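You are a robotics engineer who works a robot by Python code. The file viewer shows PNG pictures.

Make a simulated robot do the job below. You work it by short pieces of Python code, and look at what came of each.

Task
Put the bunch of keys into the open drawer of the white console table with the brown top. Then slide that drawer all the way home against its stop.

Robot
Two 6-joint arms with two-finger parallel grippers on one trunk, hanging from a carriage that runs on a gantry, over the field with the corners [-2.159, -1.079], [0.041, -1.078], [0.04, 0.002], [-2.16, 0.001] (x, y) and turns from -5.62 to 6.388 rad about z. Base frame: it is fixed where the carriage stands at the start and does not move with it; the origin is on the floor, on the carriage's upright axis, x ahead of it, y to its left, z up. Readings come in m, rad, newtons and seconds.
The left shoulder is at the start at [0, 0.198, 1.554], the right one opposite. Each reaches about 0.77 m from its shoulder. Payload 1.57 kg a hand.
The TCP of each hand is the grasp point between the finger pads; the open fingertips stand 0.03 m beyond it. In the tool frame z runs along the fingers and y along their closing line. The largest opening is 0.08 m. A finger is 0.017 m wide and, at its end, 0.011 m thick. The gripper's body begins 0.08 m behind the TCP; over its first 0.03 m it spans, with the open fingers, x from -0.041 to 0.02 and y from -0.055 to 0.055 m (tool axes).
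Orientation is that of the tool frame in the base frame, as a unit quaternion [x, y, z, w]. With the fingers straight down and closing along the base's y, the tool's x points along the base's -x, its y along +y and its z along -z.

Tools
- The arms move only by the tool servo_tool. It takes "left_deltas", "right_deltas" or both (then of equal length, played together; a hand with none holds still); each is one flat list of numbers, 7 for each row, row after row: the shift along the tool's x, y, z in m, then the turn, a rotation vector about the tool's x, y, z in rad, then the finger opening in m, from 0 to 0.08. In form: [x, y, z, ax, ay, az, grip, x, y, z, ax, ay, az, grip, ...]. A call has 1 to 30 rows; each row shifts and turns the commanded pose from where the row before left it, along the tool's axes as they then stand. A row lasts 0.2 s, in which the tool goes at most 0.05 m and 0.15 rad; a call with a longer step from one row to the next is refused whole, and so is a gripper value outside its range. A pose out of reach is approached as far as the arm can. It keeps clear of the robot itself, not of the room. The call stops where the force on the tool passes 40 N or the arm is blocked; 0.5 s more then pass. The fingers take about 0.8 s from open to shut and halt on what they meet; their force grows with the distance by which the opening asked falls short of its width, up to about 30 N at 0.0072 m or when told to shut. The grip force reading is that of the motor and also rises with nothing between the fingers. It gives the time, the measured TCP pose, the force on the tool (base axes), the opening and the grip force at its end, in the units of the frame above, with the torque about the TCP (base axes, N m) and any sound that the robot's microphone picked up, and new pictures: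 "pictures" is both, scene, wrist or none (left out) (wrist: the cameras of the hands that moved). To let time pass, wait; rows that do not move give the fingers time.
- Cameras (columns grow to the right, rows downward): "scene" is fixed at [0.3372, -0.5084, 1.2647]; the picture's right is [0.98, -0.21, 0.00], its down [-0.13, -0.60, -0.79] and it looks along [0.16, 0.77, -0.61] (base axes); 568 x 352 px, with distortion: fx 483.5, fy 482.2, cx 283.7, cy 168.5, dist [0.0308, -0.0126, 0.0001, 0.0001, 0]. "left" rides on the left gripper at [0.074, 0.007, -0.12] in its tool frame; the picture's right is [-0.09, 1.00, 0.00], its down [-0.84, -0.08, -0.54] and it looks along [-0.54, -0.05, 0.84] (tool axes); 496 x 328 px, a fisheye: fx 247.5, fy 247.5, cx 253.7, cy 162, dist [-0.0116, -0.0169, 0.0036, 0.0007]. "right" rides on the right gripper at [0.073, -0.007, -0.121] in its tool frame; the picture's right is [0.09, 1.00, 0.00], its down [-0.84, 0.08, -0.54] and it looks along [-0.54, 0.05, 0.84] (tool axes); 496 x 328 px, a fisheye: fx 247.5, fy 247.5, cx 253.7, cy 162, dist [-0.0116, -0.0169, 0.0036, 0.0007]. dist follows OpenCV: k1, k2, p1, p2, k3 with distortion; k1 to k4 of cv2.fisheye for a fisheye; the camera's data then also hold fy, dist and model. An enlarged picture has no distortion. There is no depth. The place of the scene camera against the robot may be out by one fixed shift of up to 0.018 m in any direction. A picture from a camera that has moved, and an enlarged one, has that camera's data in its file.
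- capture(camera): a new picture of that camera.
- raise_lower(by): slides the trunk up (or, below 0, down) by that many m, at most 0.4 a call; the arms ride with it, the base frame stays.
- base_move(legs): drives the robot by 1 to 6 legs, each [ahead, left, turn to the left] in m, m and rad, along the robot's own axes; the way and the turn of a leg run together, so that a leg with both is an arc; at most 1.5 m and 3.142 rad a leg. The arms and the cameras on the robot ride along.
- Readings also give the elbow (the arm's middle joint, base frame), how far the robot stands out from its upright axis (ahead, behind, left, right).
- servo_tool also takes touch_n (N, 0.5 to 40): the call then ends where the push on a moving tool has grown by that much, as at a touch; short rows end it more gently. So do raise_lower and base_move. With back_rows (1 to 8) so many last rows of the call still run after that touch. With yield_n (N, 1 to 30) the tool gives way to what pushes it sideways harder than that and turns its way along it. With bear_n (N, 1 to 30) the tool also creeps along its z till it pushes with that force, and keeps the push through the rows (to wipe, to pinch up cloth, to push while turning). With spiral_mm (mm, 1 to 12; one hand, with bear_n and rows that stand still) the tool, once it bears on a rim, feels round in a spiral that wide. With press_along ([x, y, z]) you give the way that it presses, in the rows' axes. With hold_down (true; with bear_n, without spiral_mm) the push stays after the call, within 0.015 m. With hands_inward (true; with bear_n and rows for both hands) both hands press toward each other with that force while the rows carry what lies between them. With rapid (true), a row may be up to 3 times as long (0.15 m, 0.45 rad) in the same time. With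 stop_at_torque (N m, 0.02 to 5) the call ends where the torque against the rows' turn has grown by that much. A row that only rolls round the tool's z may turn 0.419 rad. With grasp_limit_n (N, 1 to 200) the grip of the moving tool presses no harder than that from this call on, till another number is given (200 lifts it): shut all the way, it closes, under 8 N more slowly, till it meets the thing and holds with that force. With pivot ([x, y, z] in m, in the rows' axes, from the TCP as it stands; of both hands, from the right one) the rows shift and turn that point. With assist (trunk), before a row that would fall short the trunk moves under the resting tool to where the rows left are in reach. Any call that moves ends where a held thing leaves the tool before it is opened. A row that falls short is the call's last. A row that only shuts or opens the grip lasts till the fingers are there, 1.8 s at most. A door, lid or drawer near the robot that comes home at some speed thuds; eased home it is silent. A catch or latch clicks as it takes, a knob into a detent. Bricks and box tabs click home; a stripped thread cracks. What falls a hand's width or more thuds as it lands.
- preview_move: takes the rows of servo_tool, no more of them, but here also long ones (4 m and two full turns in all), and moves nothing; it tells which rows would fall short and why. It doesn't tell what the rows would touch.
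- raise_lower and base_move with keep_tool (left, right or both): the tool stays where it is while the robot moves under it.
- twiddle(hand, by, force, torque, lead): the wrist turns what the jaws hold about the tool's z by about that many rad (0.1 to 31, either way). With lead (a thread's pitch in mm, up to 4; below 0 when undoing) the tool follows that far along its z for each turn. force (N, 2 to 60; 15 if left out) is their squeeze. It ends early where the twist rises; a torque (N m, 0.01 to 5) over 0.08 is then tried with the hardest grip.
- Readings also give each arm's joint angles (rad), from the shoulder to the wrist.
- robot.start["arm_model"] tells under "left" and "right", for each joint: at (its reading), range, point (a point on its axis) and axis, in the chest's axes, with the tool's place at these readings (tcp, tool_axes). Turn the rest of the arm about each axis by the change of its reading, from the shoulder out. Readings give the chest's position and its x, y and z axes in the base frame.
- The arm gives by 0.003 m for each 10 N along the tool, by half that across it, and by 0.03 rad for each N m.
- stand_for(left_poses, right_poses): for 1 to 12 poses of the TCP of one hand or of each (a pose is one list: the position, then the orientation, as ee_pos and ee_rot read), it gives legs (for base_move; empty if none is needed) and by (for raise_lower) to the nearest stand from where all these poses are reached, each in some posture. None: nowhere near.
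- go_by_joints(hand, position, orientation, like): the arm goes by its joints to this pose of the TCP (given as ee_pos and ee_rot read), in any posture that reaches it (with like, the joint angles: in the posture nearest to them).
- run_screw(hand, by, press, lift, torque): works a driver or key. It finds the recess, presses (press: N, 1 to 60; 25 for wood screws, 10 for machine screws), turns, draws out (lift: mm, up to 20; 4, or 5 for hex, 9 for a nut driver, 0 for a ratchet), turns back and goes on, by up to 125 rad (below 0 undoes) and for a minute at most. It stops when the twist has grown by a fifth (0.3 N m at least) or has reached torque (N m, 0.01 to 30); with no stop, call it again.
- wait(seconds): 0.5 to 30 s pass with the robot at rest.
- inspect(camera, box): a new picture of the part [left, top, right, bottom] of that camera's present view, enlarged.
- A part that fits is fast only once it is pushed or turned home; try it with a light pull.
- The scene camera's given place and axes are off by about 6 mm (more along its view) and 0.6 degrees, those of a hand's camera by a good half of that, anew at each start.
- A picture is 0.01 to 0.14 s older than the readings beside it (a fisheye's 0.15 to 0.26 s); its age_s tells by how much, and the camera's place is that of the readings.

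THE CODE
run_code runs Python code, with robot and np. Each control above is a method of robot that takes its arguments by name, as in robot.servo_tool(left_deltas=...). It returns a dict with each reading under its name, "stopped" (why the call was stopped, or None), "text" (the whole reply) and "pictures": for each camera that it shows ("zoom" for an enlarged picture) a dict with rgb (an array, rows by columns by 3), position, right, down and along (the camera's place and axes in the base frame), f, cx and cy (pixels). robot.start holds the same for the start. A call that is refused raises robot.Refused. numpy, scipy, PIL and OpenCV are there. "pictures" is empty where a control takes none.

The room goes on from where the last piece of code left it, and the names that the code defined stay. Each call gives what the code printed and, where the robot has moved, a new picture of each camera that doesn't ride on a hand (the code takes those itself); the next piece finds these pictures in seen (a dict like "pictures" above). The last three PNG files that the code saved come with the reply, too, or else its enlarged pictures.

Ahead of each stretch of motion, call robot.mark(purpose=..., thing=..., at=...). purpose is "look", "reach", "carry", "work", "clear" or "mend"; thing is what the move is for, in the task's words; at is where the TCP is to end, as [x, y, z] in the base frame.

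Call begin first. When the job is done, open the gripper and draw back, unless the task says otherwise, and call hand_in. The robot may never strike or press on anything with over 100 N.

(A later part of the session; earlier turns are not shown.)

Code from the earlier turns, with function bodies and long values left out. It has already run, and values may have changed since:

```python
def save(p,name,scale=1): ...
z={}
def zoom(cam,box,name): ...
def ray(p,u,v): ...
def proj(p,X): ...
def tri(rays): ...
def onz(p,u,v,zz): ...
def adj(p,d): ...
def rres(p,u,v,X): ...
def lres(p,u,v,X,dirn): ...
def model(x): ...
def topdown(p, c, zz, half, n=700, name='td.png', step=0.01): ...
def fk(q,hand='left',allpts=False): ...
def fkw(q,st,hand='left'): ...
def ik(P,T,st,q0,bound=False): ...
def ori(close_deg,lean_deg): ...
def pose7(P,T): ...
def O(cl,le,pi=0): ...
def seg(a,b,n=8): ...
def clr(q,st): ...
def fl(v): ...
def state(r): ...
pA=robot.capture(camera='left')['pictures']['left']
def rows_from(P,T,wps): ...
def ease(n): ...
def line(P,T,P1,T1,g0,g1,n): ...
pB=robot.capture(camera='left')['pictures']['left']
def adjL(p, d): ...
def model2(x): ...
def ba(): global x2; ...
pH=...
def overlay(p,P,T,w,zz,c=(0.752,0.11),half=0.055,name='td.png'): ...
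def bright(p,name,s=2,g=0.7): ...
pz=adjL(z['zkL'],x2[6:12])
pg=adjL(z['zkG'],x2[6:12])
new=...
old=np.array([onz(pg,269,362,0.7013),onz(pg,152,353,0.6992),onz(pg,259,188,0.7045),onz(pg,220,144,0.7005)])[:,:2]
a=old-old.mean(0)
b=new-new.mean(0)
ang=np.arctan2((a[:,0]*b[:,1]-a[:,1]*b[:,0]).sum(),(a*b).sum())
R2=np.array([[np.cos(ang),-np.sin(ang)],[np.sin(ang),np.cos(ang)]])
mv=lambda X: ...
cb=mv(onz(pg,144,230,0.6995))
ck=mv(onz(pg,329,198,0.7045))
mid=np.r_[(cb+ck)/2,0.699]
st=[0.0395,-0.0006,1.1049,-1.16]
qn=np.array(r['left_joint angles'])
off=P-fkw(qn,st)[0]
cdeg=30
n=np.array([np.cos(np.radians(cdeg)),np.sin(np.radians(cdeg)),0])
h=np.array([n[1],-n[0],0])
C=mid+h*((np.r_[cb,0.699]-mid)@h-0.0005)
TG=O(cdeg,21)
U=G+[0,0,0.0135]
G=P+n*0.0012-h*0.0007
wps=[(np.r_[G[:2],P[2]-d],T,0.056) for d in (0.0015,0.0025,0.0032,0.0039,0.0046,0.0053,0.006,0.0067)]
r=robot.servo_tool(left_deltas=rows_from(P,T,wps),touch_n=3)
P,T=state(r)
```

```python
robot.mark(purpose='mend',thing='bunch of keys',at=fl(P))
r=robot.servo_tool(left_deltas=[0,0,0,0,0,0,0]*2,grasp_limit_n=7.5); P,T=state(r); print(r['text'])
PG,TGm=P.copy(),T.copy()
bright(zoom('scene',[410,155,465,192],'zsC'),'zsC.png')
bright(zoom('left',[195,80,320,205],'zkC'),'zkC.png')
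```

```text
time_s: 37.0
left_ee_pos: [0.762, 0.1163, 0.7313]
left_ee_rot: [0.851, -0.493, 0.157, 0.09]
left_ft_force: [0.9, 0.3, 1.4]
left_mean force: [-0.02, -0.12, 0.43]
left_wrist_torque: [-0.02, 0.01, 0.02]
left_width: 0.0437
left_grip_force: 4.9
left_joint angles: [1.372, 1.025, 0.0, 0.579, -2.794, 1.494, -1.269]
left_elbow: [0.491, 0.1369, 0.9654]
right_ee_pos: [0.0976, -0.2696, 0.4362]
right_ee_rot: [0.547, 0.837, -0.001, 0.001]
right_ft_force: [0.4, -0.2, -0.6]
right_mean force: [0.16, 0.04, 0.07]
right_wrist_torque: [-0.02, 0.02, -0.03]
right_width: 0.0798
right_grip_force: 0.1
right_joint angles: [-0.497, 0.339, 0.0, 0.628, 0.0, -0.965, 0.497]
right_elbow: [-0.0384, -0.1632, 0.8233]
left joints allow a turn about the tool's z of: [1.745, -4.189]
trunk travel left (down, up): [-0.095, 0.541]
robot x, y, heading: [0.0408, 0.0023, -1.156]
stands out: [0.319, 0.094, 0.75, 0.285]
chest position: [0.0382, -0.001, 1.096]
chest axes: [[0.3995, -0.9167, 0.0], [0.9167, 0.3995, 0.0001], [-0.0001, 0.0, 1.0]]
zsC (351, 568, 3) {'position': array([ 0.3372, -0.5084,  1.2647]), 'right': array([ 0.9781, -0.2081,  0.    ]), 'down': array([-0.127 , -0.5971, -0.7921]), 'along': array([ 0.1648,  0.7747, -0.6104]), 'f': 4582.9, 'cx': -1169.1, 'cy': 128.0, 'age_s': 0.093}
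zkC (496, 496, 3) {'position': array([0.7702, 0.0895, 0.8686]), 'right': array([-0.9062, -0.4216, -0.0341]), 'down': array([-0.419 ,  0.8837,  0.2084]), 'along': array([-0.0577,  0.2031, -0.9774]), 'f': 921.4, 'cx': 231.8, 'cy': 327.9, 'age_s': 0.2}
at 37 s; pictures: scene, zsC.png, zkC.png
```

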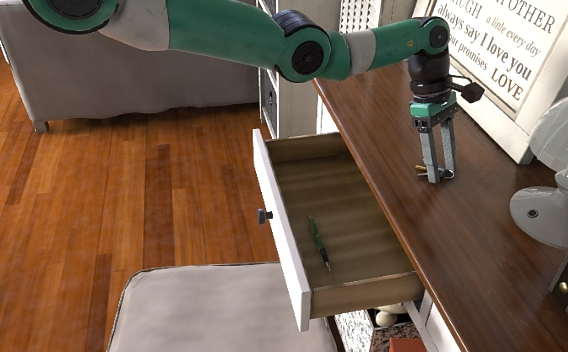

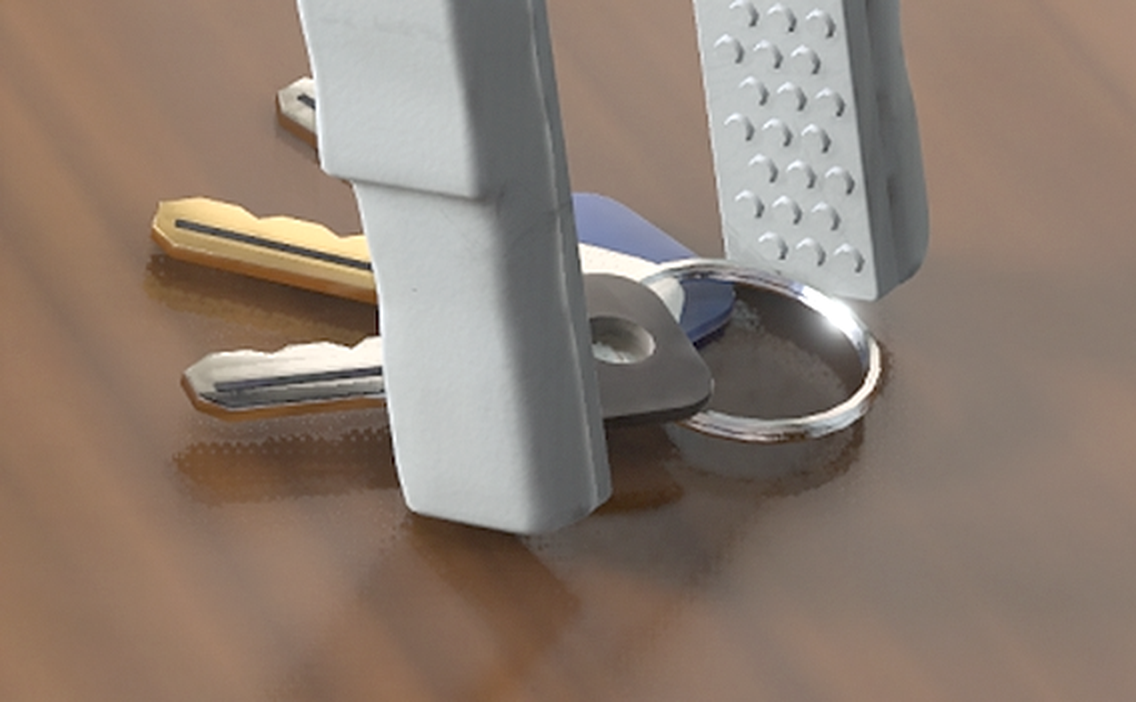

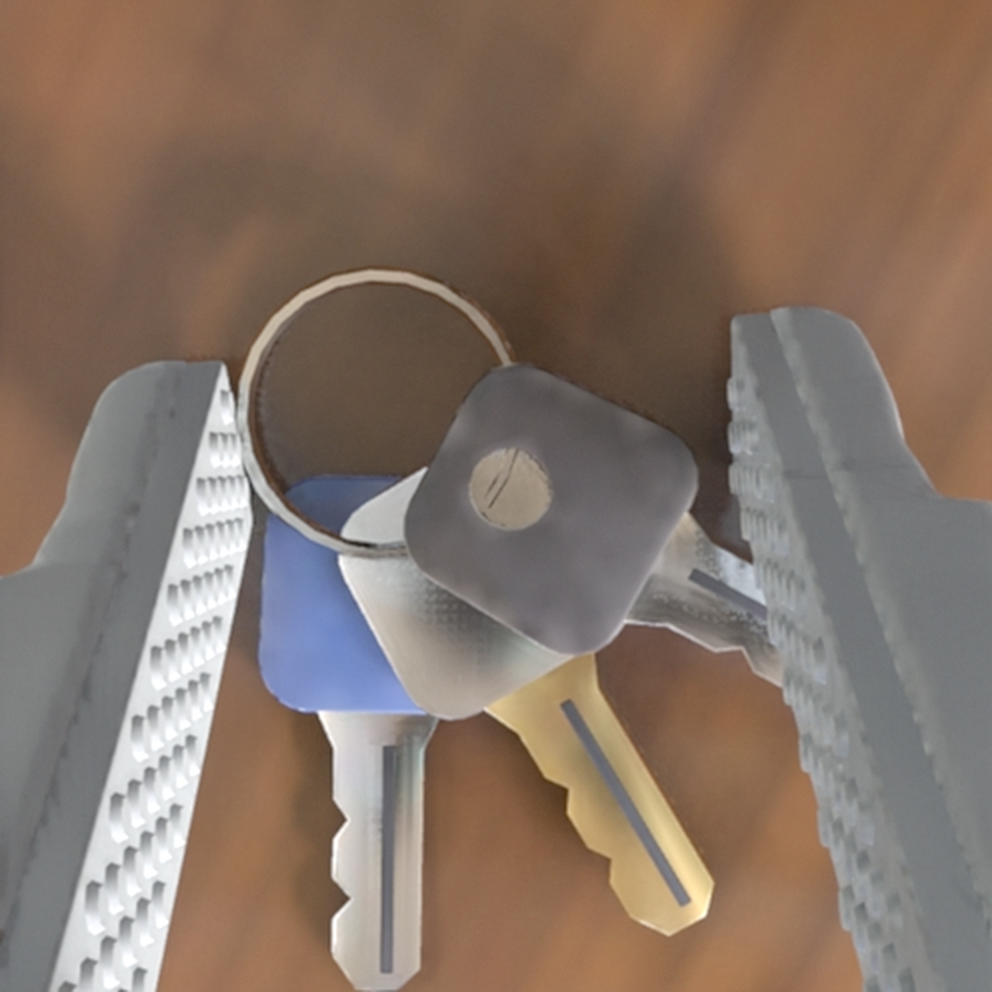

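```python
L1=P+np.array([-0.003,0,0.014])
robot.mark(purpose='carry',thing='bunch of keys',at=fl(L1))
r=robot.servo_tool(left_deltas=rows_from(P,T,line(P,T,L1,T,0,0,5))); print(r['text'])
P,T=state(r)
bright(zoom('scene',[405,145,465,192],'zsL'),'zsL.png')
bright(zoom('left',[195,80,320,205],'zkL'),'zkL.png')
```

```text
time_s: 38.5
left_ee_pos: [0.7584, 0.1149, 0.744]
left_ee_rot: [0.851, -0.493, 0.157, 0.09]
left_ft_force: [0.2, 1.0, -0.9]
left_wrist_torque: [0.02, -0.02, -0.01]
left_width: 0.0437
left_grip_force: 4.3
left_joint angles: [1.37, 0.99, 0.0, 0.712, -2.796, 1.585, -1.236]
left_elbow: [0.4865, 0.1336, 0.9561]
right_ee_pos: [0.0973, -0.2697, 0.4362]
right_ee_rot: [0.547, 0.837, -0.001, 0.001]
right_ft_force: [0.4, 0.2, -0.2]
right_wrist_torque: [-0.04, -0.02, -0.02]
right_width: 0.0798
right_grip_force: 0.1
right_joint angles: [-0.497, 0.339, 0.0, 0.628, 0.0, -0.965, 0.497]
right_elbow: [-0.0384, -0.1632, 0.8233]
left joints allow a turn about the tool's z of: [1.745, -4.189]
trunk travel left (down, up): [-0.095, 0.541]
robot x, y, heading: [0.0408, 0.0023, -1.156]
stands out: [0.319, 0.094, 0.747, 0.285]
chest position: [0.0381, -0.001, 1.096]
chest axes: [[0.3995, -0.9167, 0.0], [0.9167, 0.3995, -0.0001], [0.0001, 0.0, 1.0]]
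zsL (351, 568, 3) {'position': array([ 0.3372, -0.5084,  1.2647]), 'right': array([ 0.9781, -0.2081,  0.    ]), 'down': array([-0.127 , -0.5971, -0.7921]), 'along': array([ 0.1648,  0.7747, -0.6104]), 'f': 3609.0, 'cx': -841.8, 'cy': 175.4, 'age_s': 0.058}
zkL (496, 496, 3) {'position': array([0.7662, 0.0882, 0.8818]), 'right': array([-0.9055, -0.4231, -0.034 ]), 'down': array([-0.4205,  0.883 ,  0.2085]), 'along': array([-0.0582,  0.2031, -0.9774]), 'f': 921.4, 'cx': 231.8, 'cy': 327.9, 'age_s': 0.199}
at 38 s; pictures: scene, zsL.png, zkL.png
```

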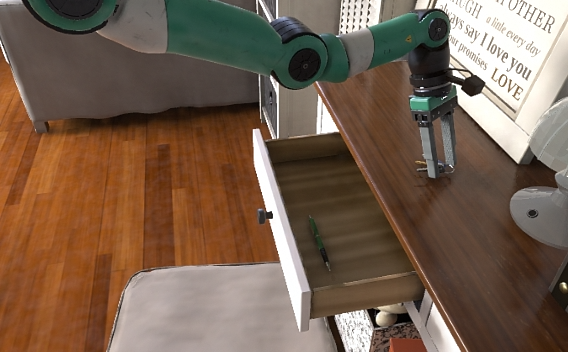

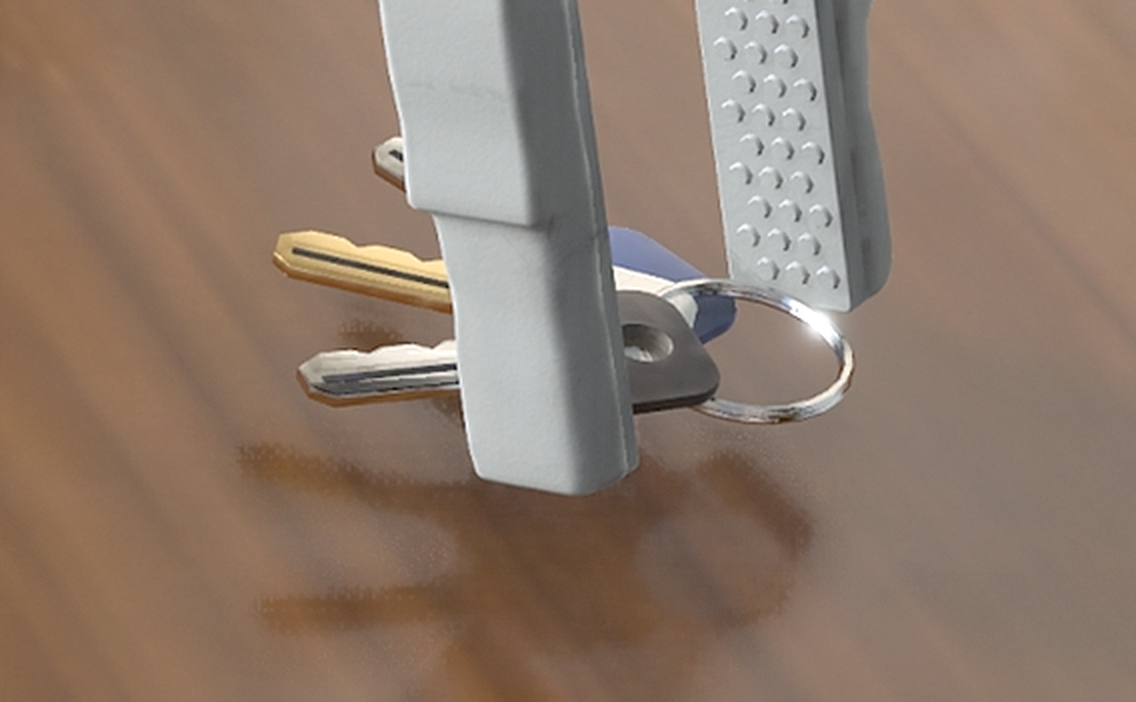

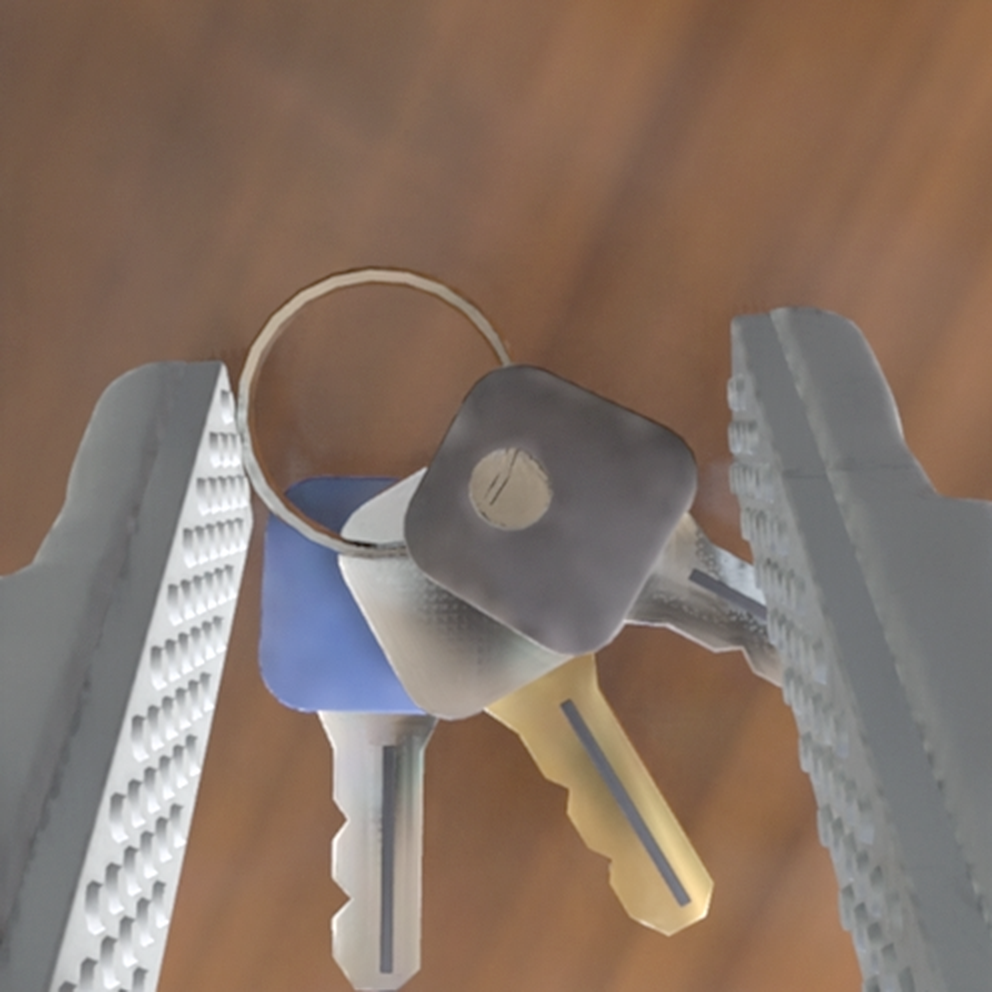

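```python
dL=x2[6:12];dS=x2[:6]
aA,aB,aH=[adjL(p,dL) for p in (pA,pB,pH)]; aS=adj(z['zd'],dS)
print('pen tip',tri([ray(aS,277,240),ray(aA,378,77),ray(aB,407.5,62.5),ray(aH,412,110.5)]))
print('pen end',tri([ray(aS,247,157),ray(aA,384.5,143),ray(aB,406,165.5),ray(aH,385.5,198)]))
print('floor corner',tri([ray(aB,436,20.5),ray(aH,442.5,80)]))
print('table edge',onz(aB,324,100,0.685),onz(aH,382,100,0.697),onz(aA,322,150,0.685))
print('front outer',onz(aB,472,170,0.677),onz(aH,462,180,0.677),'inner',onz(aB,452,170,0.667),onz(aH,445,180,0.667))
from scipy.interpolate import CubicSpline, PchipInterpolator
def handpts(P,T,w):
    pts=[]
    for zz in np.linspace(-0.08,0.03,12):
        th=0.011 if zz>0 else 0.017
        for sx in (-0.0095,0.0095):
            for sy in (-1,1): pts.append([sx,sy*(w/2+th),zz])
    for zz in (-0.08,-0.095,-0.11,-0.15):
        for sx in np.linspace(-0.041 if zz>-0.12 else -0.055,0.02 if zz>-0.12 else 0.04,4):
            for sy in np.linspace(-0.055,0.055,5): pts.append([sx,sy,zz])
    for d in np.array(np.meshgrid([-1,1],[-1,1],[-1,1])).reshape(3,-1).T: pts.append(np.array([0.088,0.007,-0.138])+0.022*d)
    return P+np.array(pts)@T.T
def boxd(pts,lo,hi): return np.linalg.norm(np.maximum(np.maximum(np.array(lo)-pts,pts-np.array(hi)),0),axis=1).min()
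TIP=np.array([-0.0085,0,0.03])
def curve(keys,n,eas=True):
    # keys: rows of tip xyz, close, lean, pitch
    keys=np.array(keys,float); s=np.r_[0,np.cumsum(np.linalg.norm(np.diff(keys[:,:3],axis=0),axis=1))]
    f=PchipInterpolator(s,keys); out=[]
    t=np.arange(1,n+1)/n
    for u in (0.3*t+0.7*(3*t*t-2*t**3) if eas else t):
        k=f(u*s[-1]); Tt=O(*k[3:6]); out.append((k[:3]-Tt@TIP,Tt))
    return out
def check(path,w,r,xf=lambda i:0.455):
    st=list(r['chest position'])+[-1.16]; q=np.array(r['left_joint angles'])
    for i,(Pp,Tt) in enumerate(path):
        q,e,m=ik(Pp,Tt,st,q); hp=handpts(Pp,Tt,w)
        print(Pp+Tt@TIP,q.round(2),'m%.2f'%m,'e%.3f'%e,'top %.3f'%boxd(hp,[0.633,-1,0.68],[1,0.6,0.70]),'front %.3f'%boxd(hp,[xf(i),-0.08,0.578],[xf(i)+0.026,0.38,0.68]),'knob %.3f'%boxd(hp,[xf(i)-0.03,0.135,0.613],[xf(i),0.165,0.643]),'elb',fkw(q,st)[2][3].round(2))
C0=P+T@TIP; print(C0)
path=curve([list(C0)+[30,21,0],[0.70,0.15,0.724,33,21,4],[0.615,0.20,0.724,38,22,9],[0.583,0.213,0.70,39,22,6],[0.578,0.215,0.66,40,22,2],[0.578,0.215,0.612,40,22,0]],18)
check(path,0.044,r)
rows=rows_from(P,T,[(a,b,0) for a,b in path]); print(robot.preview_move(left_deltas=rows)['text'])
```

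```text
pen tip (array([0.5339, 0.0188, 0.5952]), [0.0003, 0.0013, 0.0028, 0.0017])
pen end (array([0.5339, 0.1585, 0.5987]), [0.001, 0.0043, 0.0021, 0.0021])
floor corner (array([ 0.478 , -0.0556,  0.5887]), [0.0001, 0.0001])
table edge [0.6352 0.0808 0.685 ] [0.6413 0.0456 0.697 ] [0.6357 0.1566 0.685 ]
front outer [0.4552 0.1443 0.677 ] [0.4644 0.0914 0.677 ] inner [0.479  0.1485 0.667 ] [0.491  0.1005 0.667 ]
[0.7598 0.1126 0.7129]
[0.7541 0.1162 0.7145] [ 1.38  0.94  0.    0.82 -2.79  1.63 -1.22] m0.07 e0.000 top 0.014 front 0.227 knob 0.270 elb [0.48 0.14 0.94]
[0.7455 0.1217 0.7167] [ 1.39  0.88  0.    0.95 -2.8   1.69 -1.2 ] m0.07 e0.000 top 0.016 front 0.220 knob 0.263 elb [0.47 0.14 0.93]
[0.7344 0.1287 0.7195] [ 1.41  0.83  0.    1.08 -2.79  1.75 -1.19] m0.07 e0.000 top 0.018 front 0.212 knob 0.255 elb [0.46 0.14 0.92]
[0.721  0.1371 0.7222] [ 1.43  0.77  0.    1.21 -2.79  1.81 -1.18] m0.07 e0.000 top 0.020 front 0.201 knob 0.245 elb [0.45 0.14 0.9 ]
[0.7057 0.1465 0.7239] [ 1.46  0.7   0.    1.34 -2.79  1.86 -1.17] m0.07 e0.000 top 0.021 front 0.189 knob 0.234 elb [0.43 0.14 0.89]
[0.6887 0.157  0.724 ] [ 1.49  0.64  0.    1.47 -2.79  1.91 -1.17] m0.07 e0.000 top 0.021 front 0.175 knob 0.220 elb [0.42 0.15 0.87]
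[0.6701 0.1686 0.724 ] [ 1.52  0.57  0.    1.59 -2.78  1.94 -1.18] m0.06 e0.000 top 0.020 front 0.160 knob 0.203 elb [0.4  0.15 0.86]
[0.6507 0.1805 0.724 ] [ 1.57  0.51  0.    1.71 -2.77  1.97 -1.19] m0.03 e0.000 top 0.021 front 0.145 knob 0.185 elb [0.38 0.15 0.85]
[0.6314 0.1917 0.724 ] [ 1.61  0.45  0.    1.8  -2.76  2.   -1.2 ] m0.01 e0.000 top 0.029 front 0.127 knob 0.168 elb [0.37 0.15 0.84]
[0.6128 0.201  0.7238] [ 1.66  0.41  0.    1.87 -2.75  2.03 -1.21] m-0.03 e0.000 top 0.029 front 0.111 knob 0.153 elb [0.35 0.15 0.83]
[0.5928 0.2092 0.7132] [ 1.71  0.37  0.    1.9  -2.73  2.05 -1.24] m-0.04 e0.000 top 0.023 front 0.090 knob 0.132 elb [0.34 0.15 0.83]
[0.5822 0.2133 0.6971] [ 1.74  0.35  0.    1.86 -2.72  2.03 -1.26] m-0.02 e0.000 top 0.017 front 0.074 knob 0.117 elb [0.33 0.15 0.82]
[0.579  0.2146 0.6777] [ 1.75  0.34  0.    1.79 -2.73  1.99 -1.28] m0.02 e0.000 top 0.018 front 0.063 knob 0.107 elb [0.33 0.15 0.82]
[0.578  0.215  0.6586] [ 1.75  0.33  0.    1.71 -2.73  1.94 -1.3 ] m0.07 e0.000 top 0.022 front 0.058 knob 0.100 elb [0.33 0.15 0.82]
[0.578  0.215  0.6427] [ 1.75  0.33  0.    1.65 -2.74  1.89 -1.33] m0.11 e0.000 top 0.022 front 0.052 knob 0.095 elb [0.33 0.15 0.82]
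[0.578  0.215  0.6293] [ 1.75  0.33  0.    1.59 -2.74  1.85 -1.34] m0.11 e0.000 top 0.025 front 0.040 knob 0.093 elb [0.33 0.15 0.82]
[0.578  0.215  0.6189] [ 1.75  0.32  0.    1.55 -2.75  1.81 -1.36] m0.11 e0.000 top 0.028 front 0.030 knob 0.092 elb [0.33 0.15 0.82]
[0.578 0.215 0.612] [ 1.75  0.32  0.    1.53 -2.75  1.79 -1.37] m0.11 e0.000 top 0.029 front 0.024 knob 0.091 elb [0.33 0.15 0.82]
left hand would fall short: row 10, 11 (row 10: joint 5 at its end (1 is at the shoulder); short by 0.012 m and 0.0 rad; another posture of the arm reaches the last pose; with assist the robot looks for a place from which the rows are in reach)
at 38 s; pictures: scene
```

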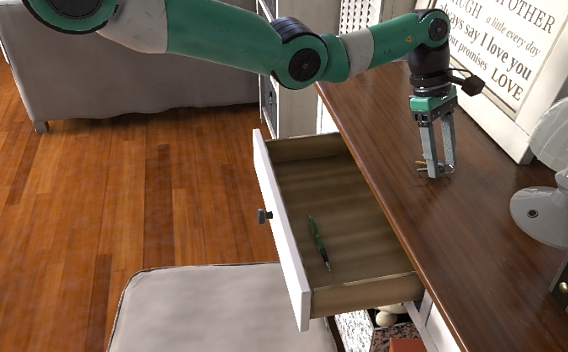

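```python
path=curve([list(C0)+[30,21,0],[0.70,0.15,0.722,33,21,5],[0.615,0.20,0.724,39,22,14],[0.581,0.213,0.70,40,22,13],[0.579,0.215,0.66,40,22,5],[0.581,0.215,0.610,40,22,0]],20)
check(path,0.044,r)
rows=rows_from(P,T,[(a,b,0) for a,b in path]); pv=robot.preview_move(left_deltas=rows)['text']; print(pv)
if 'every row' in pv:
    robot.mark(purpose='carry',thing='bunch of keys',at=fl(path[-1][0]))
    r=robot.servo_tool(left_deltas=rows); print(r['text']); P,T=state(r); print(P+T@TIP)
    pD=robot.capture(camera='left')['pictures']['left']; save(pD,'lD.png',2)
    bright(zoom('scene',[260,135,370,225],'zsD'),'zsD.png')
```

```text
[0.7547 0.1158 0.714 ] [ 1.38  0.94  0.    0.81 -2.79  1.63 -1.22] m0.07 e0.000 top 0.013 front 0.228 knob 0.270 elb [0.48 0.14 0.95]
[0.7473 0.1206 0.7155] [ 1.39  0.89  0.    0.92 -2.8   1.68 -1.21] m0.07 e0.000 top 0.015 front 0.221 knob 0.264 elb [0.47 0.14 0.93]
[0.7376 0.1267 0.7174] [ 1.4   0.84  0.    1.04 -2.8   1.73 -1.2 ] m0.07 e0.000 top 0.016 front 0.213 knob 0.256 elb [0.46 0.14 0.92]
[0.7261 0.1339 0.7193] [ 1.42  0.78  0.    1.17 -2.8   1.78 -1.19] m0.07 e0.000 top 0.017 front 0.203 knob 0.247 elb [0.45 0.14 0.9 ]
[0.7129 0.1421 0.721 ] [ 1.44  0.72  0.    1.3  -2.8   1.83 -1.18] m0.07 e0.000 top 0.018 front 0.192 knob 0.236 elb [0.44 0.14 0.89]
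[0.6982 0.1511 0.7221] [ 1.47  0.66  0.    1.42 -2.8   1.87 -1.18] m0.07 e0.000 top 0.019 front 0.180 knob 0.225 elb [0.42 0.14 0.88]
[0.6822 0.1611 0.7227] [ 1.49  0.59  0.    1.55 -2.8   1.91 -1.18] m0.06 e0.000 top 0.018 front 0.166 knob 0.212 elb [0.41 0.14 0.86]
[0.6652 0.1718 0.7232] [ 1.53  0.52  0.    1.68 -2.8   1.93 -1.18] m0.06 e0.000 top 0.018 front 0.151 knob 0.196 elb [0.39 0.14 0.85]
[0.6475 0.1827 0.7237] [ 1.56  0.45  0.    1.8  -2.8   1.94 -1.19] m0.06 e0.000 top 0.020 front 0.138 knob 0.180 elb [0.37 0.14 0.84]
[0.63   0.1926 0.7239] [ 1.6   0.39  0.    1.9  -2.79  1.95 -1.21] m0.06 e0.000 top 0.030 front 0.123 knob 0.166 elb [0.35 0.14 0.83]
[0.613  0.2009 0.7239] [ 1.64  0.34  0.    1.97 -2.78  1.97 -1.22] m0.03 e0.000 top 0.031 front 0.109 knob 0.152 elb [0.34 0.14 0.82]
[0.5934 0.2083 0.7154] [ 1.69  0.29  0.    2.01 -2.77  1.98 -1.25] m0.03 e0.000 top 0.028 front 0.088 knob 0.132 elb [0.32 0.14 0.82]
[0.5812 0.2128 0.7011] [ 1.73  0.25  0.    2.01 -2.76  1.96 -1.28] m0.05 e0.000 top 0.023 front 0.070 knob 0.116 elb [0.31 0.14 0.81]
[0.5797 0.2142 0.6847] [ 1.74  0.26  0.    1.93 -2.76  1.94 -1.3 ] m0.07 e0.000 top 0.019 front 0.063 knob 0.109 elb [0.31 0.14 0.81]
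[0.579  0.2149 0.6661] [ 1.75  0.29  0.    1.81 -2.75  1.92 -1.31] m0.09 e0.000 top 0.019 front 0.058 knob 0.102 elb [0.32 0.14 0.82]
[0.5791 0.215  0.6503] [ 1.75  0.3   0.    1.72 -2.75  1.89 -1.32] m0.12 e0.000 top 0.022 front 0.055 knob 0.097 elb [0.32 0.15 0.82]
[0.5794 0.215  0.6366] [ 1.75  0.31  0.    1.65 -2.75  1.86 -1.34] m0.12 e0.000 top 0.023 front 0.045 knob 0.094 elb [0.33 0.15 0.82]
[0.5799 0.215  0.6251] [ 1.75  0.32  0.    1.58 -2.75  1.82 -1.35] m0.11 e0.000 top 0.025 front 0.035 knob 0.094 elb [0.33 0.15 0.82]
[0.5805 0.215  0.6161] [ 1.75  0.33  0.    1.54 -2.75  1.8  -1.36] m0.11 e0.000 top 0.026 front 0.028 knob 0.093 elb [0.33 0.15 0.82]
[0.581 0.215 0.61 ] [ 1.75  0.33  0.    1.51 -2.75  1.78 -1.37] m0.11 e0.000 top 0.027 front 0.023 knob 0.093 elb [0.33 0.15 0.82]
every row is in reach
time_s: 42.5
left_ee_pos: [0.5787, 0.2161, 0.6608]
left_ee_rot: [0.889, -0.415, 0.178, 0.073]
left_ft_force: [0.2, 0.4, -0.3]
left_wrist_torque: [0.01, 0.03, 0.0]
left_width: 0.0334
left_grip_force: 0.0
left_joint angles: [1.749, 0.326, 0.0, 1.599, -2.744, 1.84, -1.339]
left_elbow: [0.329, 0.1509, 0.8225]
right_ee_pos: [0.0975, -0.2696, 0.4362]
right_ee_rot: [0.547, 0.837, -0.001, 0.001]
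right_ft_force: [-0.3, 0.0, 0.8]
right_wrist_torque: [0.02, 0.01, 0.01]
right_width: 0.0798
right_grip_force: 0.0
right_joint angles: [-0.497, 0.339, 0.0, 0.628, 0.0, -0.965, 0.497]
right_elbow: [-0.0384, -0.1632, 0.8233]
left joints allow a turn about the tool's z of: [1.571, -4.189]
trunk travel left (down, up): [-0.095, 0.541]
robot x, y, heading: [0.0408, 0.0023, -1.156]
stands out: [0.319, 0.111, 0.617, 0.285]
chest position: [0.0382, -0.001, 1.096]
chest axes: [[0.3995, -0.9167, 0.0], [0.9167, 0.3995, 0.0], [0.0, 0.0, 1.0]]
stopped in row 18 (left hand): the held thing left the tool; the commanded pose is now the measured one
[0.5813 0.2138 0.6298]
zsD (351, 568, 3) {'position': array([ 0.3372, -0.5084,  1.2647]), 'right': array([ 0.9781, -0.2081,  0.    ]), 'down': array([-0.127 , -0.5971, -0.7921]), 'along': array([ 0.1648,  0.7747, -0.6104]), 'f': 1881.8, 'cx': 162.2, 'cy': 130.7, 'age_s': 0.083}
at 43 s; pictures: scene, lD.png, zsD.png
```

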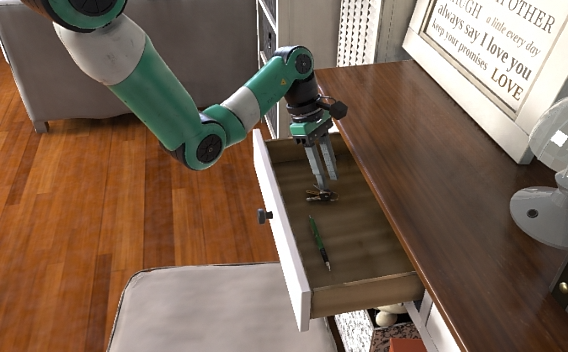

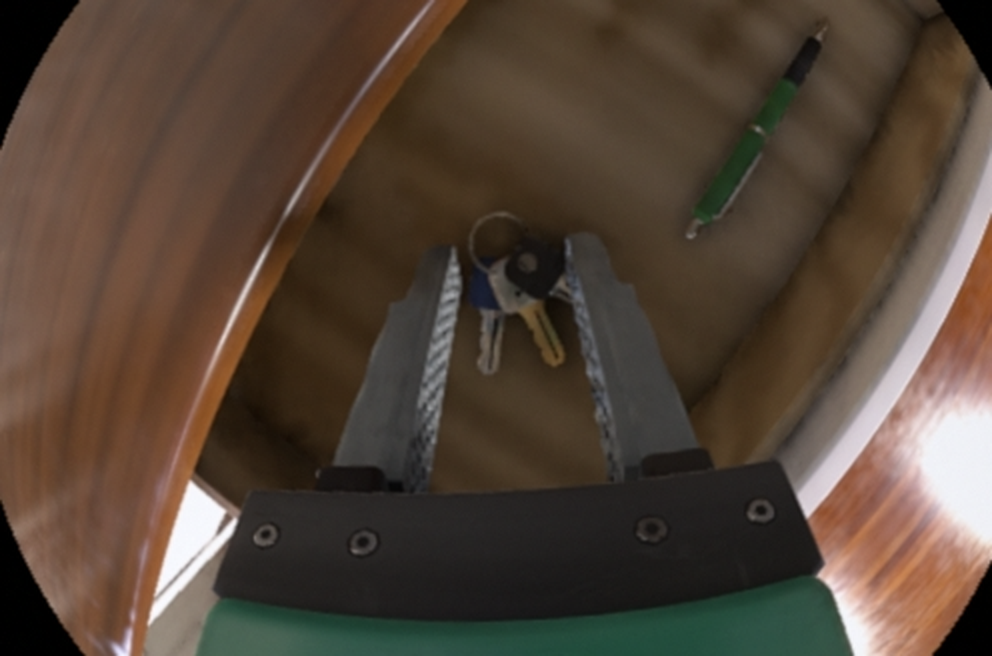

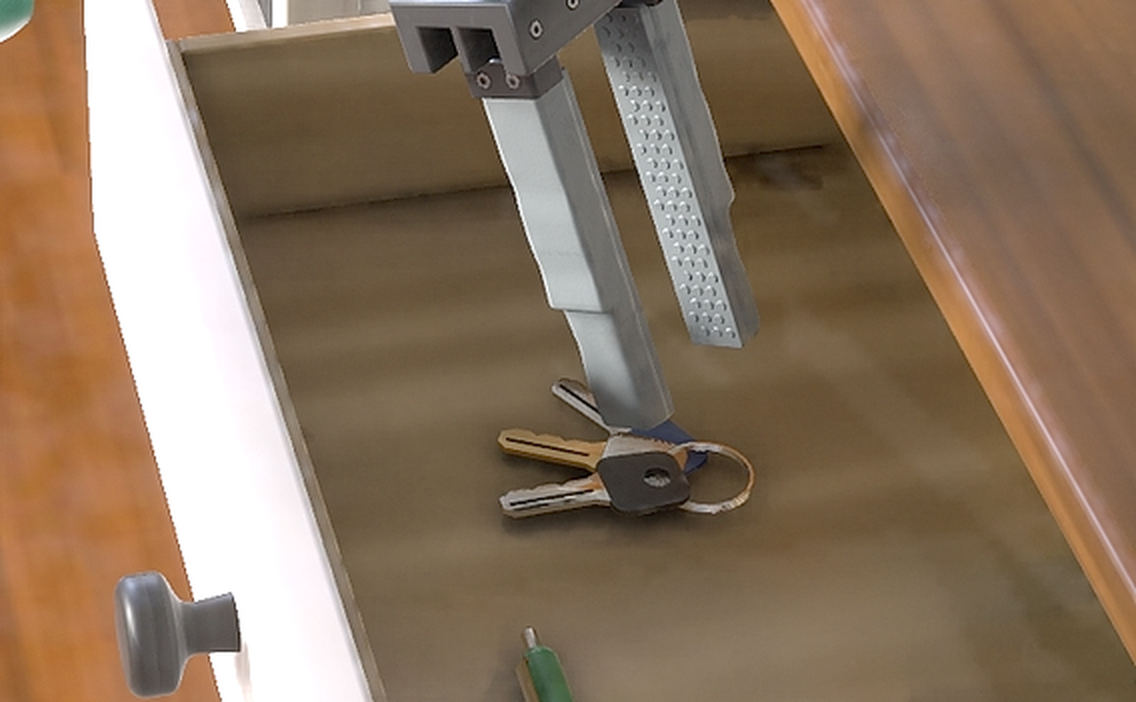

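```python
print('keys',tri([ray(adj(z['zsD'],dS),657/2,477/2),ray(adjL(pD,dL),526/2,262/2)]))
up=0.10
r2=dict(r); r2['chest position']=np.array(r['chest position'])+[0,0,up]
C0=P+T@TIP+[0,0,up]
k1=[list(C0)+[40,22,0],[0.50,0.15,0.722,42,23,0],[0.44,0.11,0.708,45,24,0],[0.42,0.10,0.675,47,24,0],[0.425,0.10,0.63,50,25,0]]
path=curve(k1,12); check(path,0.0,r2)
print('push')
k2=[k1[-1],[0.53,0.10,0.63,60,35,0],[0.655,0.10,0.63,66,52,0]]
path2=curve(k2,10,False); check(path2,0.0,r2,xf=lambda i:handpts(*path2[i],0)[:,0].max() if False else 5)
for Pp,Tt in path2:
    hp=handpts(Pp,Tt,0.0); lo=hp[hp[:,2]<0.68]; print(lo[lo[:,0].argmax()])
```

```text
keys (array([0.5823, 0.2085, 0.5971]), [0.0009, 0.0009])
[0.5735 0.2072 0.7296] [ 1.74  0.31  0.    1.63 -2.74  1.86 -1.33] m0.12 e0.000 top 0.054 front 0.097 knob 0.144 elb [0.32 0.15 0.92]
[0.5608 0.1966 0.729 ] [ 1.74  0.25  0.    1.71 -2.74  1.88 -1.31] m0.13 e0.000 top 0.064 front 0.086 knob 0.132 elb [0.31 0.14 0.91]
[0.5439 0.183  0.7275] [ 1.74  0.18  0.    1.8  -2.73  1.9  -1.29] m0.11 e0.000 top 0.078 front 0.072 knob 0.117 elb [0.29 0.13 0.9 ]
[0.5238 0.1675 0.7252] [ 1.73  0.09  0.    1.9  -2.73  1.91 -1.27] m0.10 e0.000 top 0.096 front 0.056 knob 0.101 elb [0.27 0.11 0.9 ]
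[0.5015 0.1511 0.7222] [ 1.73 -0.    0.    2.   -2.72  1.9  -1.25] m0.10 e0.000 top 0.116 front 0.043 knob 0.087 elb [0.25 0.1  0.89]
[0.4764 0.1333 0.7185] [ 1.73 -0.11  0.    2.1  -2.72  1.88 -1.24] m0.12 e0.000 top 0.140 front 0.038 knob 0.077 elb [0.22 0.08 0.89]
[0.4516 0.1169 0.7128] [ 1.74 -0.23  0.    2.18 -2.72  1.84 -1.24] m0.13 e0.000 top 0.163 front 0.032 knob 0.070 elb [0.19 0.06 0.89]
[0.4326 0.1061 0.7017] [ 1.74 -0.32  0.    2.2  -2.72  1.77 -1.25] m0.12 e0.000 top 0.181 front 0.026 knob 0.062 elb [0.17 0.04 0.9 ]
[0.4202 0.1001 0.6779] [ 1.75 -0.38  0.    2.14 -2.73  1.66 -1.29] m0.11 e0.000 top 0.193 front 0.016 knob 0.043 elb [0.15 0.03 0.9 ]
[0.4203 0.1    0.6575] [ 1.75 -0.39  0.    2.06 -2.73  1.56 -1.31] m0.11 e0.000 top 0.194 front 0.015 knob 0.030 elb [0.15 0.03 0.9 ]
[0.4223 0.1    0.6408] [ 1.76 -0.39  0.    1.99 -2.73  1.49 -1.32] m0.11 e0.000 top 0.194 front 0.013 knob 0.024 elb [0.15 0.03 0.9 ]
[0.425 0.1   0.63 ] [ 1.75 -0.38  0.    1.93 -2.72  1.44 -1.32] m0.12 e0.000 top 0.193 front 0.010 knob 0.019 elb [0.15 0.03 0.9 ]
push
[0.448 0.1   0.63 ] [ 1.71 -0.34  0.    1.89 -2.7   1.39 -1.25] m0.16 e0.000 top 0.171 front 4.513 knob 4.485 elb [0.16 0.04 0.9 ]
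[0.471 0.1   0.63 ] [ 1.67 -0.3   0.    1.84 -2.68  1.34 -1.19] m0.19 e0.000 top 0.149 front 4.495 knob 4.467 elb [0.17 0.05 0.9 ]
[0.494 0.1   0.63 ] [ 1.65 -0.25  0.    1.79 -2.65  1.28 -1.14] m0.21 e0.000 top 0.127 front 4.478 knob 4.450 elb [0.18 0.06 0.89]
[0.517 0.1   0.63 ] [ 1.62 -0.21  0.    1.73 -2.62  1.22 -1.11] m0.24 e0.000 top 0.105 front 4.462 knob 4.433 elb [0.19 0.06 0.89]
[0.54 0.1  0.63] [ 1.6  -0.17  0.    1.66 -2.59  1.16 -1.09] m0.27 e0.000 top 0.085 front 4.442 knob 4.412 elb [0.21 0.07 0.89]
[0.563 0.1   0.63 ] [ 1.58 -0.12  0.    1.59 -2.55  1.09 -1.09] m0.28 e0.000 top 0.065 front 4.419 knob 4.390 elb [0.22 0.08 0.89]
[0.586 0.1   0.63 ] [ 1.57 -0.08  0.    1.51 -2.49  1.02 -1.11] m0.30 e0.000 top 0.047 front 4.397 knob 4.367 elb [0.23 0.08 0.89]
[0.609 0.1   0.63 ] [ 1.56 -0.03  0.    1.41 -2.43  0.94 -1.15] m0.31 e0.000 top 0.029 front 4.375 knob 4.345 elb [0.24 0.09 0.89]
[0.632 0.1   0.63 ] [ 1.55  0.03  0.    1.3  -2.33  0.86 -1.22] m0.32 e0.000 top 0.014 front 4.353 knob 4.323 elb [0.26 0.09 0.89]
[0.655 0.1   0.63 ] [ 1.54  0.09  0.    1.17 -2.21  0.78 -1.33] m0.33 e0.000 top 0.004 front 4.330 knob 4.301 elb [0.28 0.1  0.9 ]
[0.4674 0.099  0.6381]
[0.4902 0.1    0.6387]
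[0.5129 0.1009 0.6393]
[0.5355 0.1017 0.64  ]
[0.5581 0.1025 0.6406]
[0.5805 0.1031 0.6413]
[0.6029 0.1038 0.642 ]
[0.6252 0.1044 0.6427]
[0.6474 0.105  0.6435]
[0.6696 0.1055 0.6442]
at 43 s; pictures: none, as the robot has not moved
```

```python
print('neighbour corner',tri([ray(adj(z['zd'],dS),418,322),ray(adj(z['zr4'],x2[12:18]),165,200)]))
CT=np.array([0.0085,-0.008,0.03])
def curve2(keys,us):
    keys=np.array(keys,float); s=np.r_[0,np.cumsum(np.linalg.norm(np.diff(keys[:,:3],axis=0),axis=1))]
    f=PchipInterpolator(s,keys); out=[]
    for u in us:
        k=f(min(u,1)*s[-1]); Tt=O(*k[3:6]); out.append((k[:3]-Tt@CT,Tt))
    return out
def plan_front(P,T):
    k1=[list(P+T@CT)+[40,22,0],[0.51,0.15,0.728,44,23,0],[0.452,0.108,0.716,48,25,0],[0.432,0.098,0.68,52,26,0],[0.436,0.097,0.635,55,27,0],[0.449,0.097,0.622,56,28,0]]
    t=np.arange(1,15)/14
    return curve2(k1,0.3*t+0.7*(3*t*t-2*t**3)),k1[-1]
path,ke=plan_front(P+[0,0,up],T); check(path,0.0,r2)
k2=[ke,[0.54,0.10,0.622,64,37,0],[0.665,0.10,0.622,72,52,0]]
print('push'); path2=curve2(k2,np.linspace(0.1,1,6)); check(path2,0.0,r2,xf=lambda i:(path2[i][0]+path2[i][1]@CT)[0]+0.002)
print(robot.preview_move(left_deltas=rows_from(P,T,[(a-[0,0,up],b,0.0) for a,b in path+path2]))['text'])
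```

```text
neighbour corner (array([ 0.6576, -0.1063,  0.5726]), [0.0002, 0.0002])
[0.5736 0.209  0.7297] [ 1.75  0.31  0.    1.62 -2.74  1.86 -1.33] m0.12 e0.000 top 0.054 front 0.097 knob 0.144 elb [0.32 0.15 0.92]
[0.5615 0.2014 0.729 ] [ 1.75  0.26  0.    1.69 -2.74  1.88 -1.31] m0.12 e0.000 top 0.063 front 0.086 knob 0.133 elb [0.31 0.14 0.91]
[0.5458 0.1913 0.7277] [ 1.75  0.19  0.    1.78 -2.74  1.9  -1.29] m0.11 e0.000 top 0.076 front 0.073 knob 0.119 elb [0.3  0.13 0.91]
[0.5274 0.1791 0.7258] [ 1.76  0.12  0.    1.87 -2.73  1.91 -1.28] m0.10 e0.000 top 0.092 front 0.059 knob 0.104 elb [0.28 0.12 0.9 ]
[0.507  0.1652 0.7232] [ 1.76  0.03  0.    1.97 -2.72  1.91 -1.26] m0.10 e0.000 top 0.111 front 0.046 knob 0.091 elb [0.26 0.1  0.89]
[0.4852 0.1497 0.7202] [ 1.76 -0.06  0.    2.06 -2.72  1.89 -1.24] m0.10 e0.000 top 0.131 front 0.040 knob 0.080 elb [0.23 0.09 0.89]
[0.4616 0.1315 0.7167] [ 1.77 -0.18  0.    2.15 -2.71  1.86 -1.23] m0.10 e0.000 top 0.154 front 0.036 knob 0.074 elb [0.2  0.07 0.89]
[0.4406 0.1158 0.7112] [ 1.78 -0.28  0.    2.21 -2.71  1.81 -1.23] m0.09 e0.000 top 0.174 front 0.032 knob 0.069 elb [0.18 0.05 0.9 ]
[0.424  0.1063 0.6972] [ 1.8  -0.37  0.    2.21 -2.7   1.72 -1.26] m0.07 e0.000 top 0.190 front 0.027 knob 0.057 elb [0.16 0.03 0.9 ]
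[0.415  0.1011 0.6726] [ 1.82 -0.43  0.    2.14 -2.7   1.59 -1.29] m0.05 e0.000 top 0.198 front 0.020 knob 0.038 elb [0.15 0.02 0.91]
[0.4159 0.0999 0.65  ] [ 1.81 -0.44  0.    2.04 -2.7   1.48 -1.3 ] m0.05 e0.000 top 0.199 front 0.020 knob 0.027 elb [0.14 0.02 0.91]
[0.4182 0.0992 0.6314] [ 1.81 -0.43  0.    1.96 -2.69  1.39 -1.32] m0.06 e0.000 top 0.199 front 0.017 knob 0.022 elb [0.14 0.02 0.91]
[0.4241 0.0989 0.6201] [ 1.79 -0.42  0.    1.89 -2.68  1.34 -1.31] m0.07 e0.000 top 0.196 front 0.012 knob 0.015 elb [0.15 0.02 0.91]
[0.4321 0.0988 0.614 ] [ 1.77 -0.39  0.    1.85 -2.67  1.3  -1.3 ] m0.10 e0.000 top 0.190 front 0.004 knob 0.013 elb [0.15 0.03 0.9 ]
push
[0.4539 0.099  0.6135] [ 1.73 -0.36  0.    1.8  -2.65  1.25 -1.24] m0.14 e0.000 top 0.170 front 0.000 knob 0.012 elb [0.16 0.04 0.9 ]
[0.4932 0.0992 0.6125] [ 1.66 -0.28  0.    1.71 -2.6   1.14 -1.16] m0.20 e0.000 top 0.134 front 0.000 knob 0.010 elb [0.18 0.05 0.9 ]
[0.5328 0.0985 0.6116] [ 1.61 -0.21  0.    1.6  -2.55  1.02 -1.11] m0.26 e0.000 top 0.101 front 0.000 knob 0.011 elb [0.19 0.07 0.89]
[0.5725 0.0975 0.6106] [ 1.55 -0.13  0.    1.47 -2.48  0.89 -1.1 ] m0.31 e0.000 top 0.070 front 0.000 knob 0.013 elb [0.22 0.08 0.89]
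[0.6125 0.0965 0.6096] [ 1.51 -0.04  0.    1.31 -2.37  0.74 -1.14] m0.36 e0.000 top 0.043 front 0.000 knob 0.015 elb [0.24 0.09 0.89]
[0.6526 0.0956 0.6086] [ 1.47  0.07  0.    1.09 -2.17  0.59 -1.3 ] m0.40 e0.000 top 0.022 front 0.000 knob 0.016 elb [0.27 0.1  0.9 ]
every row is in reach
at 44 s; pictures: scene
```

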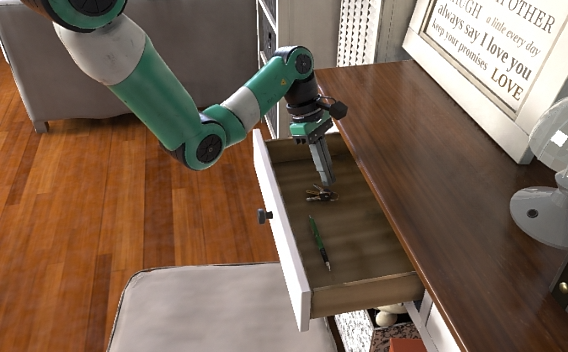

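```python
robot.mark(purpose='clear',thing='bunch of keys',at=fl(P+[0,0,up]))
r=robot.raise_lower(by=up); P,T=state(r); print(r['stopped'],P,r['left_width'])
k1=[list(P+T@CT)+[40,22,0],[0.51,0.146,0.728,44,23,0],[0.452,0.102,0.716,48,25,0],[0.431,0.092,0.68,52,26,0],[0.434,0.091,0.637,55,27,0],[0.445,0.091,0.625,56,28,0]]
t=np.arange(1,13)/12
path=curve2(k1,0.3*t+0.7*(3*t*t-2*t**3))
rows=rows_from(P,T,[(a,b,0.0) for a,b in path]); pv=robot.preview_move(left_deltas=rows)['text']; print(pv)
if r['stopped'] is None and 'every row' in pv:
    robot.mark(purpose='reach',thing='open drawer',at=fl(path[-1][0]))
    r=robot.servo_tool(left_deltas=rows); print(r['text']); P,T=state(r); print(P+T@CT)
    pE=robot.capture(camera='left')['pictures']['left']; save(pE,'lE.png',2)
    zoom('scene',[215,150,395,330],'zsE')
```

```text
None [0.5783 0.217  0.761 ] 0.0
every row is in reach
time_s: 49.0
left_ee_pos: [0.4242, 0.0966, 0.6485]
left_ee_rot: [0.928, -0.282, 0.231, 0.073]
left_ft_force: [-0.1, 0.8, 0.3]
left_wrist_torque: [0.02, -0.03, 0.01]
left_width: 0.0
left_grip_force: 23.8
left_joint angles: [1.756, -0.414, 0.0, 1.88, -2.67, 1.304, -1.274]
left_elbow: [0.1475, 0.0266, 0.9042]
right_ee_pos: [0.0977, -0.2696, 0.5338]
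right_ee_rot: [0.547, 0.837, -0.001, 0.001]
right_ft_force: [-0.5, 0.9, 0.0]
right_wrist_torque: [0.0, 0.0, 0.0]
right_width: 0.0798
right_grip_force: 0.0
right_joint angles: [-0.499, 0.337, 0.0, 0.628, 0.0, -0.965, 0.499]
right_elbow: [-0.0401, -0.162, 0.9215]
left joints allow a turn about the tool's z of: [1.745, -4.189]
trunk travel left (down, up): [-0.195, 0.441]
robot x, y, heading: [0.0408, 0.0023, -1.156]
stands out: [0.319, 0.094, 0.417, 0.285]
chest position: [0.0395, -0.0012, 1.1954]
chest axes: [[0.3995, -0.9167, 0.0], [0.9167, 0.3995, 0.0001], [-0.0001, 0.0, 1.0]]
[0.4465 0.0911 0.626 ]
zsE (351, 568, 3) {'position': array([ 0.3372, -0.5084,  1.2647]), 'right': array([ 0.9781, -0.2081,  0.    ]), 'down': array([-0.127 , -0.5971, -0.7921]), 'along': array([ 0.1648,  0.7747, -0.6104]), 'f': 943.1, 'cx': 242.6, 'cy': 36.1, 'age_s': 0.037}
at 49 s; pictures: scene, lE.png, zsE.png
```

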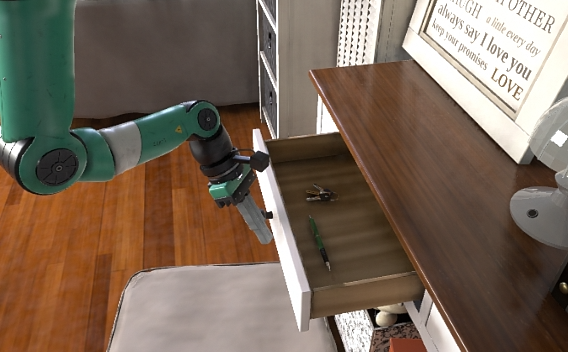

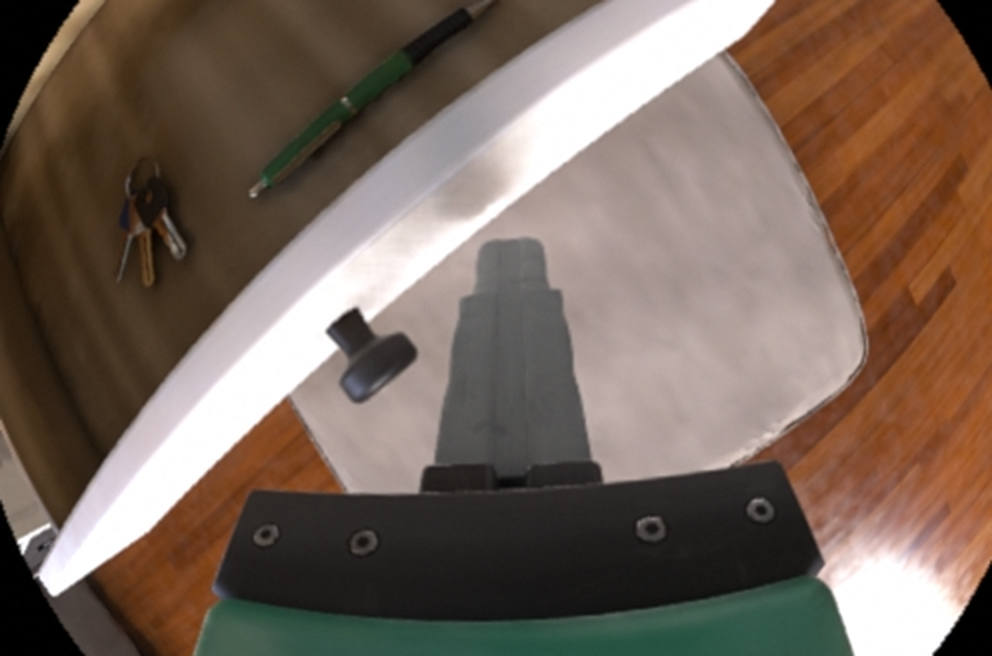

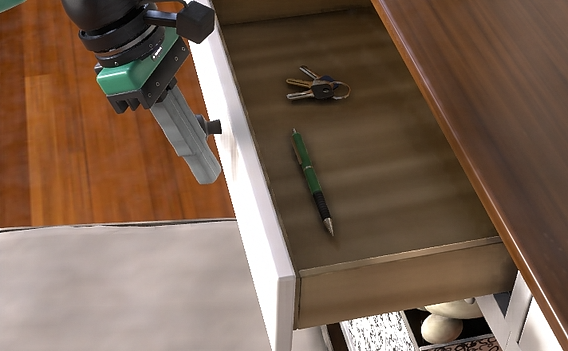

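```python
def pushpose(x):
    s=(x-0.445)/(0.665-0.445)
    Tt=O(56+16*s,28+24*s); return np.array([x,0.091,0.625])-Tt@CT,Tt
xsq=0.4465+np.cumsum([5,5,6,9,13,17,20,21,21,20,17,13,8,4])/1000
path=[pushpose(x) for x in xsq]
rows=rows_from(P,T,[(a,b,0.0) for a,b in path]); pv=robot.preview_move(left_deltas=rows)['text']; print(pv)
if 'every row' in pv:
    robot.mark(purpose='work',thing='open drawer',at=fl(path[-1][0]))
    r=robot.servo_tool(left_deltas=rows); print(r['text']); P,T=state(r); print(P+T@CT)
    pF=robot.capture(camera='left')['pictures']['left']; save(pF,'lF.png',2)
    zoom('scene',[280,110,480,350],'zsF')
```

```text
every row is in reach
time_s: 52.1
left_ee_pos: [0.5947, 0.0934, 0.6382]
left_ee_rot: [0.9, -0.168, 0.395, 0.074]
left_ft_force: [-3.7, 1.1, -1.1]
left_wrist_torque: [-0.01, 0.1, 0.01]
left_width: 0.0
left_grip_force: 23.5
left_joint angles: [1.489, -0.056, 0.0, 1.332, -2.367, 0.74, -1.141]
left_elbow: [0.2358, 0.0822, 0.8897]
right_ee_pos: [0.0968, -0.2697, 0.5342]
right_ee_rot: [0.547, 0.837, -0.001, 0.001]
right_ft_force: [-0.1, 0.2, 0.0]
right_wrist_torque: [0.0, 0.01, 0.0]
right_width: 0.0798
right_grip_force: 0.1
right_joint angles: [-0.499, 0.337, 0.0, 0.63, 0.0, -0.965, 0.499]
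right_elbow: [-0.0401, -0.162, 0.9215]
left joints allow a turn about the tool's z of: [1.745, -4.014]
trunk travel left (down, up): [-0.195, 0.441]
robot x, y, heading: [0.0408, 0.0023, -1.156]
stands out: [0.318, 0.094, 0.574, 0.286]
chest position: [0.0396, -0.0013, 1.1949]
chest axes: [[0.3995, -0.9167, -0.0003], [0.9167, 0.3995, -0.0006], [0.0007, 0.0, 1.0]]
[0.6235 0.0908 0.6241]
zsF (351, 568, 3) {'position': array([ 0.3372, -0.5084,  1.2647]), 'right': array([ 0.9781, -0.2081,  0.    ]), 'down': array([-0.127 , -0.5971, -0.7921]), 'along': array([ 0.1648,  0.7747, -0.6104]), 'f': 707.7, 'cx': 143.7, 'cy': 85.7, 'age_s': 0.074}
at 52 s; pictures: scene, lF.png, zsF.png
```

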